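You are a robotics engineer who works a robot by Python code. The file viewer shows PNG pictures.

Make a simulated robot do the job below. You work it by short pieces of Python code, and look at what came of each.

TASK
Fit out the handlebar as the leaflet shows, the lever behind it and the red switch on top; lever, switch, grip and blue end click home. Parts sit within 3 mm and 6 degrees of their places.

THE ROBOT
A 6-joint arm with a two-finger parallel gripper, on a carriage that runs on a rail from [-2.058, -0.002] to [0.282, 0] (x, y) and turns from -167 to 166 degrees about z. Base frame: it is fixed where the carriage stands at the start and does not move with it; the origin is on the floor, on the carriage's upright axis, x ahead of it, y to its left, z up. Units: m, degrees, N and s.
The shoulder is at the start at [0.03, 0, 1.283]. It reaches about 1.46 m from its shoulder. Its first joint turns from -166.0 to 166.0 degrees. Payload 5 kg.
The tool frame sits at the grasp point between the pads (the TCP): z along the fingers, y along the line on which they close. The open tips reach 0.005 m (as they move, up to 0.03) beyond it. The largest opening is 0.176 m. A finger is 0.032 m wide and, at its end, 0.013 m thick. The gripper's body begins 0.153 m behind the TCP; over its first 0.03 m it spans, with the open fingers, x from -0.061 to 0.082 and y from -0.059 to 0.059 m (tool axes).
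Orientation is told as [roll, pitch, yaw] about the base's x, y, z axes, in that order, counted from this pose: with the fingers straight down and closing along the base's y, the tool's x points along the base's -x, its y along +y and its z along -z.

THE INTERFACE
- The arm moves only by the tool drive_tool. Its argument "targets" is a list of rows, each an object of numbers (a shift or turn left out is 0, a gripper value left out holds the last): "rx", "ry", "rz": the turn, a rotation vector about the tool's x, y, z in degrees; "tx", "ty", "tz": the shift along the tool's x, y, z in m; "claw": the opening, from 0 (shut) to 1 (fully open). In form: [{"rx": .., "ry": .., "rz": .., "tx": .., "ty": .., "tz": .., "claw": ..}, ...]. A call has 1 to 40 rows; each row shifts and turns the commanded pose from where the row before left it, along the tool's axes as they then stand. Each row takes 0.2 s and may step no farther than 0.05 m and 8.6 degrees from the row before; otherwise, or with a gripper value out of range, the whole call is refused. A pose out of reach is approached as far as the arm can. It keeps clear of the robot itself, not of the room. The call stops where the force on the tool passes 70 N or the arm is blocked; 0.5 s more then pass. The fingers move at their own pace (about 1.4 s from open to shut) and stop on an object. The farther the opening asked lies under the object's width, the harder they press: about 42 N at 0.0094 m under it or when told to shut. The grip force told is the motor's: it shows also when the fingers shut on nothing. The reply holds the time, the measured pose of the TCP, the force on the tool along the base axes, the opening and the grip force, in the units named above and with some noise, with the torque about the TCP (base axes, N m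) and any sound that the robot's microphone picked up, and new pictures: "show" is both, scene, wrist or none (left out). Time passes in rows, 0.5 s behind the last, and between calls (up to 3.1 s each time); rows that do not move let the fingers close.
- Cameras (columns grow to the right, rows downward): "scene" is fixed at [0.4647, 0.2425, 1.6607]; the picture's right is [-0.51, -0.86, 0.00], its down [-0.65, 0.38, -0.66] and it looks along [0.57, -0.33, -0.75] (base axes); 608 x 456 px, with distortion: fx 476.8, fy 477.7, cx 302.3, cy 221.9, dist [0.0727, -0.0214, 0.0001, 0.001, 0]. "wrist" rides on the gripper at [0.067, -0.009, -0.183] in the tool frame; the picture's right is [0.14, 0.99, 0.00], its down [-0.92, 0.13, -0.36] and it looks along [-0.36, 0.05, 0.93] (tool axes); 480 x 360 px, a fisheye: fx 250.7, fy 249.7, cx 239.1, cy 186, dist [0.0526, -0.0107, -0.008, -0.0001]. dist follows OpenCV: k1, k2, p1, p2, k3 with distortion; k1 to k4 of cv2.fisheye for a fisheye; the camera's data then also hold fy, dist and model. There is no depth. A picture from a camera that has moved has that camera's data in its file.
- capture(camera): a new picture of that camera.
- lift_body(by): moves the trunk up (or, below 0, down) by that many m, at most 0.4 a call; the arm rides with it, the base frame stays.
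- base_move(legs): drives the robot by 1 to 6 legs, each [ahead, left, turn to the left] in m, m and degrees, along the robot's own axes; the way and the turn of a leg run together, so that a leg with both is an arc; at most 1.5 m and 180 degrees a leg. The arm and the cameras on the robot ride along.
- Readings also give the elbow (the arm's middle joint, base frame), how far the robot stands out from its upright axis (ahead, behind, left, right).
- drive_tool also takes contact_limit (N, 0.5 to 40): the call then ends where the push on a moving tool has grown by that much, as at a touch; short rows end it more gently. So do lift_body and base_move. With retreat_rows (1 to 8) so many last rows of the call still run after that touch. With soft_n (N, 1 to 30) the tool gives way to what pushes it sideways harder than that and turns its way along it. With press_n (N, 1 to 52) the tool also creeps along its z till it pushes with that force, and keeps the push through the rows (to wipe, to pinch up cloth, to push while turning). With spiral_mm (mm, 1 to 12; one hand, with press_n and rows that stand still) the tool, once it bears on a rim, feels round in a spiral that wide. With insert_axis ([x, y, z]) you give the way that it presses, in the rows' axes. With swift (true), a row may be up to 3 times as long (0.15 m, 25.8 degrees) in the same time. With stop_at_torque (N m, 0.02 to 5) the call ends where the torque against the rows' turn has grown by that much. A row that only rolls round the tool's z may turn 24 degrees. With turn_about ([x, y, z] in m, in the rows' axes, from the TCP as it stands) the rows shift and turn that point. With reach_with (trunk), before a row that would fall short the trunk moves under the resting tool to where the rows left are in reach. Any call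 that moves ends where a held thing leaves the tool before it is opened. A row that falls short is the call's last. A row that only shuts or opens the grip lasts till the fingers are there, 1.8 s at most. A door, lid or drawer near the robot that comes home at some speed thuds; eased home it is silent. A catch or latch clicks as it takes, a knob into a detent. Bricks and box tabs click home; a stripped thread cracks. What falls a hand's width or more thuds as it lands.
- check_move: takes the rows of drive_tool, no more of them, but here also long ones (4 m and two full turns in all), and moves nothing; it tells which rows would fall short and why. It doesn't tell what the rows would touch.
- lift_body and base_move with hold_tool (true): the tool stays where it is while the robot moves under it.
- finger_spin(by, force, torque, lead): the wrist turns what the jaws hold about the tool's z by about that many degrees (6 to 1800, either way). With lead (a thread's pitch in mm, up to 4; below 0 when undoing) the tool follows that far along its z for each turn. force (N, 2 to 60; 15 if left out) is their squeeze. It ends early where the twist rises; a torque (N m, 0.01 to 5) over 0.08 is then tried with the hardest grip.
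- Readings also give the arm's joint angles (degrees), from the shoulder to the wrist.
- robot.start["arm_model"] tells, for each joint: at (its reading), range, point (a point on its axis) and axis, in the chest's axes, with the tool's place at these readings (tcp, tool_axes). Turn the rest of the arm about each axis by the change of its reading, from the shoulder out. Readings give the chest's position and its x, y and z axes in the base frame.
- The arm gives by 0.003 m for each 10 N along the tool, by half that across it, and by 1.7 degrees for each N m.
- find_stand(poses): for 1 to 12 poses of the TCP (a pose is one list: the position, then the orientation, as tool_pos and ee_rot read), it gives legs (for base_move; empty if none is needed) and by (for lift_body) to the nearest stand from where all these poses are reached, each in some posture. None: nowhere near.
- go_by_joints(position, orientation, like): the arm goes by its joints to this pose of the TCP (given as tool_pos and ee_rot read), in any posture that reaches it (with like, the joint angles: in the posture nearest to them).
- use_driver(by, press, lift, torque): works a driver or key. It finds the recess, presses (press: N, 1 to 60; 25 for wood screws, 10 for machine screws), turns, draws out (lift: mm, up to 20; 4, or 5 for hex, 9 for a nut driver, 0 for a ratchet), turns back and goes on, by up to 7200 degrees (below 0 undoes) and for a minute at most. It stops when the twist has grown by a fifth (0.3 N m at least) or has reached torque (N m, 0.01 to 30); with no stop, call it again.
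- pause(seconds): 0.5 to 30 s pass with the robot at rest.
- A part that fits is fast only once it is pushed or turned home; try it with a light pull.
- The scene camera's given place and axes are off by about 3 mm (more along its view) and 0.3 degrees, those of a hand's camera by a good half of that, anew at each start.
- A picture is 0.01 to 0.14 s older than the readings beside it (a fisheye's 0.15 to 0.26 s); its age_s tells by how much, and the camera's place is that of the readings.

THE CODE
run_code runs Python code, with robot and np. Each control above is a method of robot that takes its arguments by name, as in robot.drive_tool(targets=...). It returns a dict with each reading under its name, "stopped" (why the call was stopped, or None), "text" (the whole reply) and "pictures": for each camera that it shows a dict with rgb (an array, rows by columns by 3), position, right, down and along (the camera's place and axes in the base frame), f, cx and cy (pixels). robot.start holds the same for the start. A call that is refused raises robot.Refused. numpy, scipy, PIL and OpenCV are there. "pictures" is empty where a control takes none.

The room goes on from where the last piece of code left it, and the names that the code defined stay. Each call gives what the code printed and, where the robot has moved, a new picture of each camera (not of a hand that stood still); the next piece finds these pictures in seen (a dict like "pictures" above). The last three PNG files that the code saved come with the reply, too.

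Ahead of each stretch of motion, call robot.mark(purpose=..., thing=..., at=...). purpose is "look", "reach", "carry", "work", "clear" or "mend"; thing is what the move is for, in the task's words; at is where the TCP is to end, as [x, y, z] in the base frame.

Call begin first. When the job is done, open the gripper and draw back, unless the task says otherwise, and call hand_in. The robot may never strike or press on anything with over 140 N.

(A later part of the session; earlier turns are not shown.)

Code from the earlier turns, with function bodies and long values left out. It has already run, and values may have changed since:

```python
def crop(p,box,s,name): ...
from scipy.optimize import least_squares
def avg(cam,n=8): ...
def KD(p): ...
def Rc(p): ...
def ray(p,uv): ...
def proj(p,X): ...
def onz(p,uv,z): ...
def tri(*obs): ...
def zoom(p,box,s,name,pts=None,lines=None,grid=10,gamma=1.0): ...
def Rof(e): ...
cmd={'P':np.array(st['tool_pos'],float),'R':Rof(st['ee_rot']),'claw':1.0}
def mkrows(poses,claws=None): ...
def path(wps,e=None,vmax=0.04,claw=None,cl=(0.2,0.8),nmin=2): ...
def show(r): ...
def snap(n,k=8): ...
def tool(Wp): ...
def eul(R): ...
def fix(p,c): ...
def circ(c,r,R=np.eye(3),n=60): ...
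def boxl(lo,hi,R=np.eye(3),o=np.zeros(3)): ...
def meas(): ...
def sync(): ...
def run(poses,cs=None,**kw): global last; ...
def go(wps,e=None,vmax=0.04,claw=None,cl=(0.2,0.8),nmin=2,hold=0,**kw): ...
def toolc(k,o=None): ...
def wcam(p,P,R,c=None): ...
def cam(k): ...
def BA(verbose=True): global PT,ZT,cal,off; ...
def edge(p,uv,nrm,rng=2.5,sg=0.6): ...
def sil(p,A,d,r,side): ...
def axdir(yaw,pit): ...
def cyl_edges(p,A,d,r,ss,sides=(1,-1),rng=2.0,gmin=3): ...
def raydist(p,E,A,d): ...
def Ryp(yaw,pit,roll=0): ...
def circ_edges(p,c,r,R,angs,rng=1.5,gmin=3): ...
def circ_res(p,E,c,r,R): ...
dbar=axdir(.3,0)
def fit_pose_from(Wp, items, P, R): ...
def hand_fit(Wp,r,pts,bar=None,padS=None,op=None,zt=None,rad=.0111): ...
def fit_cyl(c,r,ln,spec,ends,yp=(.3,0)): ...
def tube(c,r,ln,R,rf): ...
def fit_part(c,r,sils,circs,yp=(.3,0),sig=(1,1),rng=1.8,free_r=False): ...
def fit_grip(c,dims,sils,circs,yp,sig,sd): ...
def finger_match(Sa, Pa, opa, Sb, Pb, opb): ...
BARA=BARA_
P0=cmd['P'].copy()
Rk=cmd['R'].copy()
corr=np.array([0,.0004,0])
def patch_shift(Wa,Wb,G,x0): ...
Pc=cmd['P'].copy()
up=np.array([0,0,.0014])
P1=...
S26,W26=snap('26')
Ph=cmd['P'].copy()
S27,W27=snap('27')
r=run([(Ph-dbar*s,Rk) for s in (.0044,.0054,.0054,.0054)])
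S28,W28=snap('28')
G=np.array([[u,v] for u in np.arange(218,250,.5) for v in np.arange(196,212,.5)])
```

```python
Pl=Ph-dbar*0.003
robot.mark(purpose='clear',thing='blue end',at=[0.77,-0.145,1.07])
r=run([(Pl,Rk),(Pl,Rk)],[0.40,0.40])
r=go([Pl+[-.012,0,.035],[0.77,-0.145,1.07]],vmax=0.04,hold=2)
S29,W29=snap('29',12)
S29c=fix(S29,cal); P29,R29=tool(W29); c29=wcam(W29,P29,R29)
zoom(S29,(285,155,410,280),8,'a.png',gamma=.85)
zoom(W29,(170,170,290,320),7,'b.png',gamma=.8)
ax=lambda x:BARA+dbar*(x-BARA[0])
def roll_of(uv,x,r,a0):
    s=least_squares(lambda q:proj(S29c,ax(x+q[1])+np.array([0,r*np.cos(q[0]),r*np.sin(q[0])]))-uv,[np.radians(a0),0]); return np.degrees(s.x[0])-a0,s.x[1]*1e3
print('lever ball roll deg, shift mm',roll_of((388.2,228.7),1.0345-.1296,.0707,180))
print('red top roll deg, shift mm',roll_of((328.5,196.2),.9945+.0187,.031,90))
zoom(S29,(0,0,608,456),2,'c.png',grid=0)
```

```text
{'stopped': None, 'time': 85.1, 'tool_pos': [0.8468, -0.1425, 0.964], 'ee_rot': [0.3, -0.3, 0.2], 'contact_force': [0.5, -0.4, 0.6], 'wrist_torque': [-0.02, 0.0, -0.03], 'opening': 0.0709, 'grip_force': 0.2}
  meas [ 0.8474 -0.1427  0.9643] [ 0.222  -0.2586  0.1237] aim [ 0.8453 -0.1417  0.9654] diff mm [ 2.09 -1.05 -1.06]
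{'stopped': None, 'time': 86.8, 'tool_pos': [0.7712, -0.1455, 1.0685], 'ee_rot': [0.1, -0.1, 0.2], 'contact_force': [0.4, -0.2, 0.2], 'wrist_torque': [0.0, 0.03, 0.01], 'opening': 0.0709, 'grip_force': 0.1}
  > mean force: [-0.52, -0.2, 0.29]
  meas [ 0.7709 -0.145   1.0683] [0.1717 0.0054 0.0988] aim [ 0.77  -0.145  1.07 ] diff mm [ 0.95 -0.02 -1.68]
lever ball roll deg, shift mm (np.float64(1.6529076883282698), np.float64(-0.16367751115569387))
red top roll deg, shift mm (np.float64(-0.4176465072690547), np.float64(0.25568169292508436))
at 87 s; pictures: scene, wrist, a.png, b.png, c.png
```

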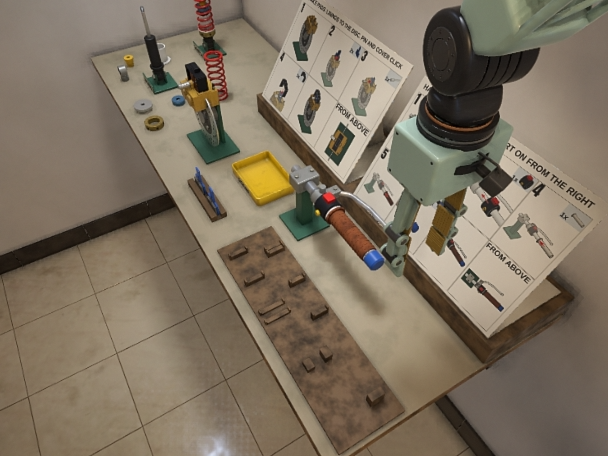

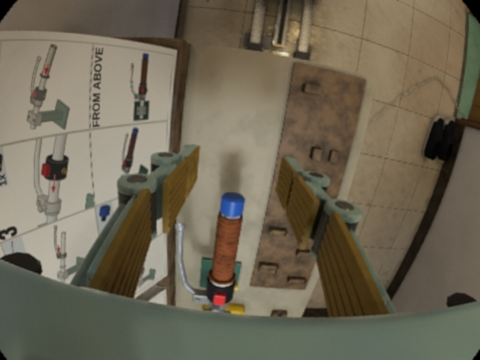

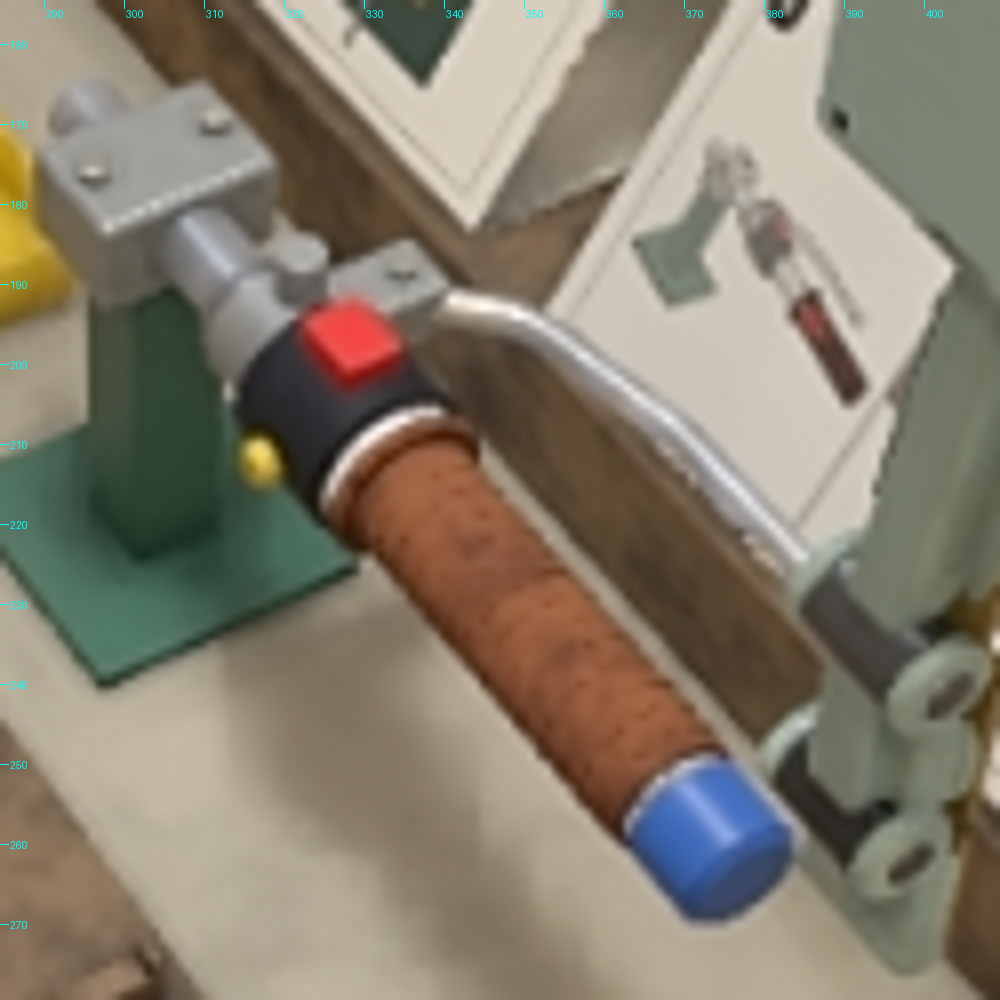

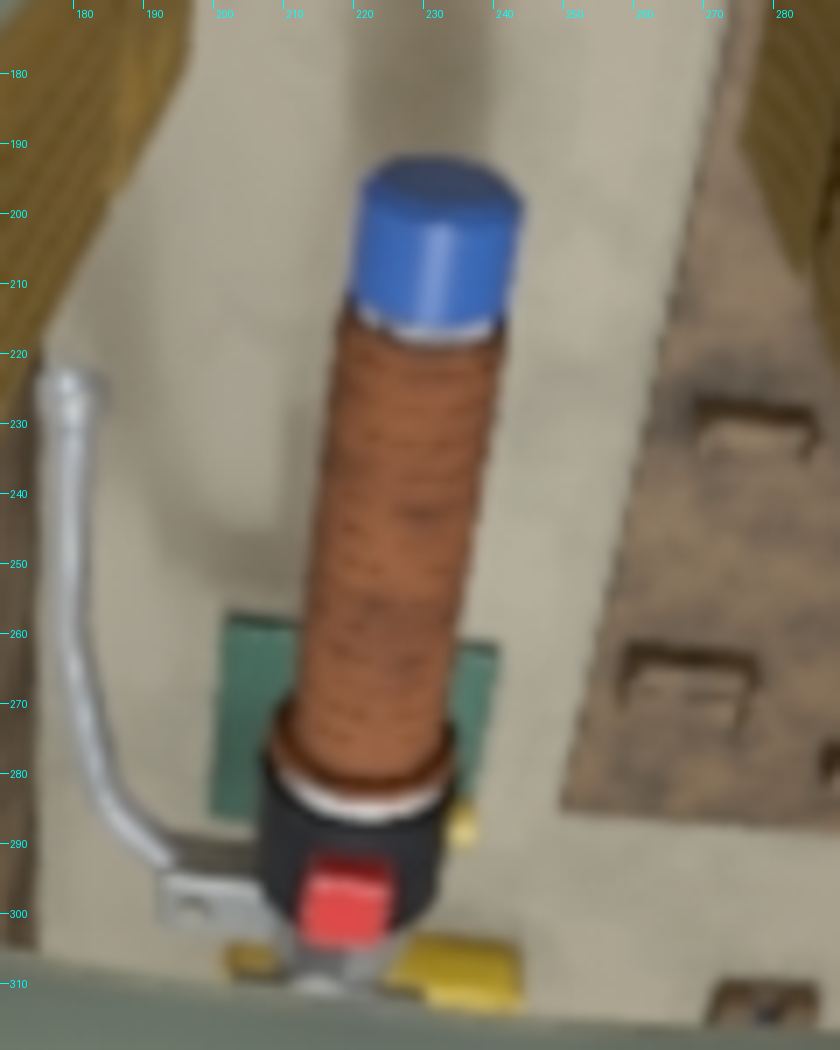

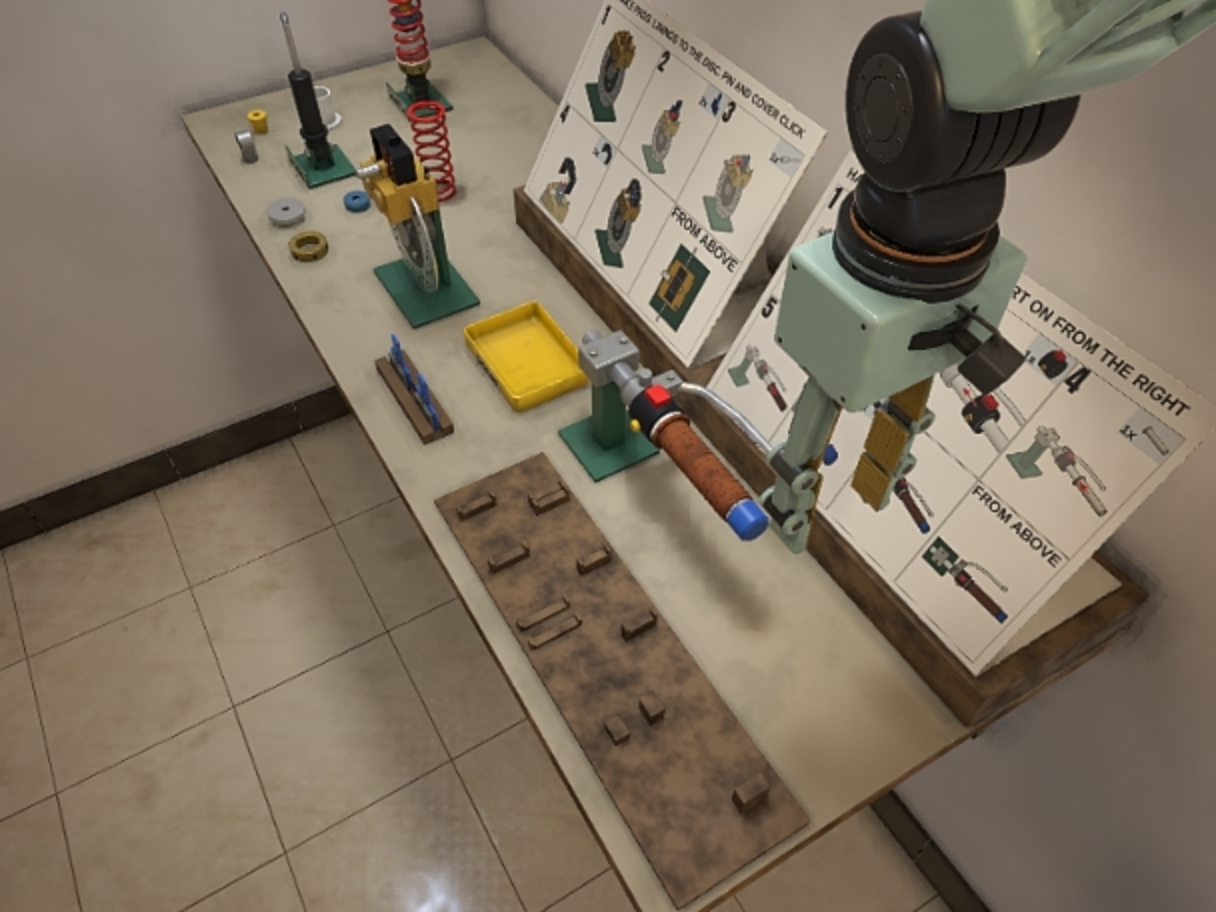

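Request:
hand_in()

```text
Handed in.
```

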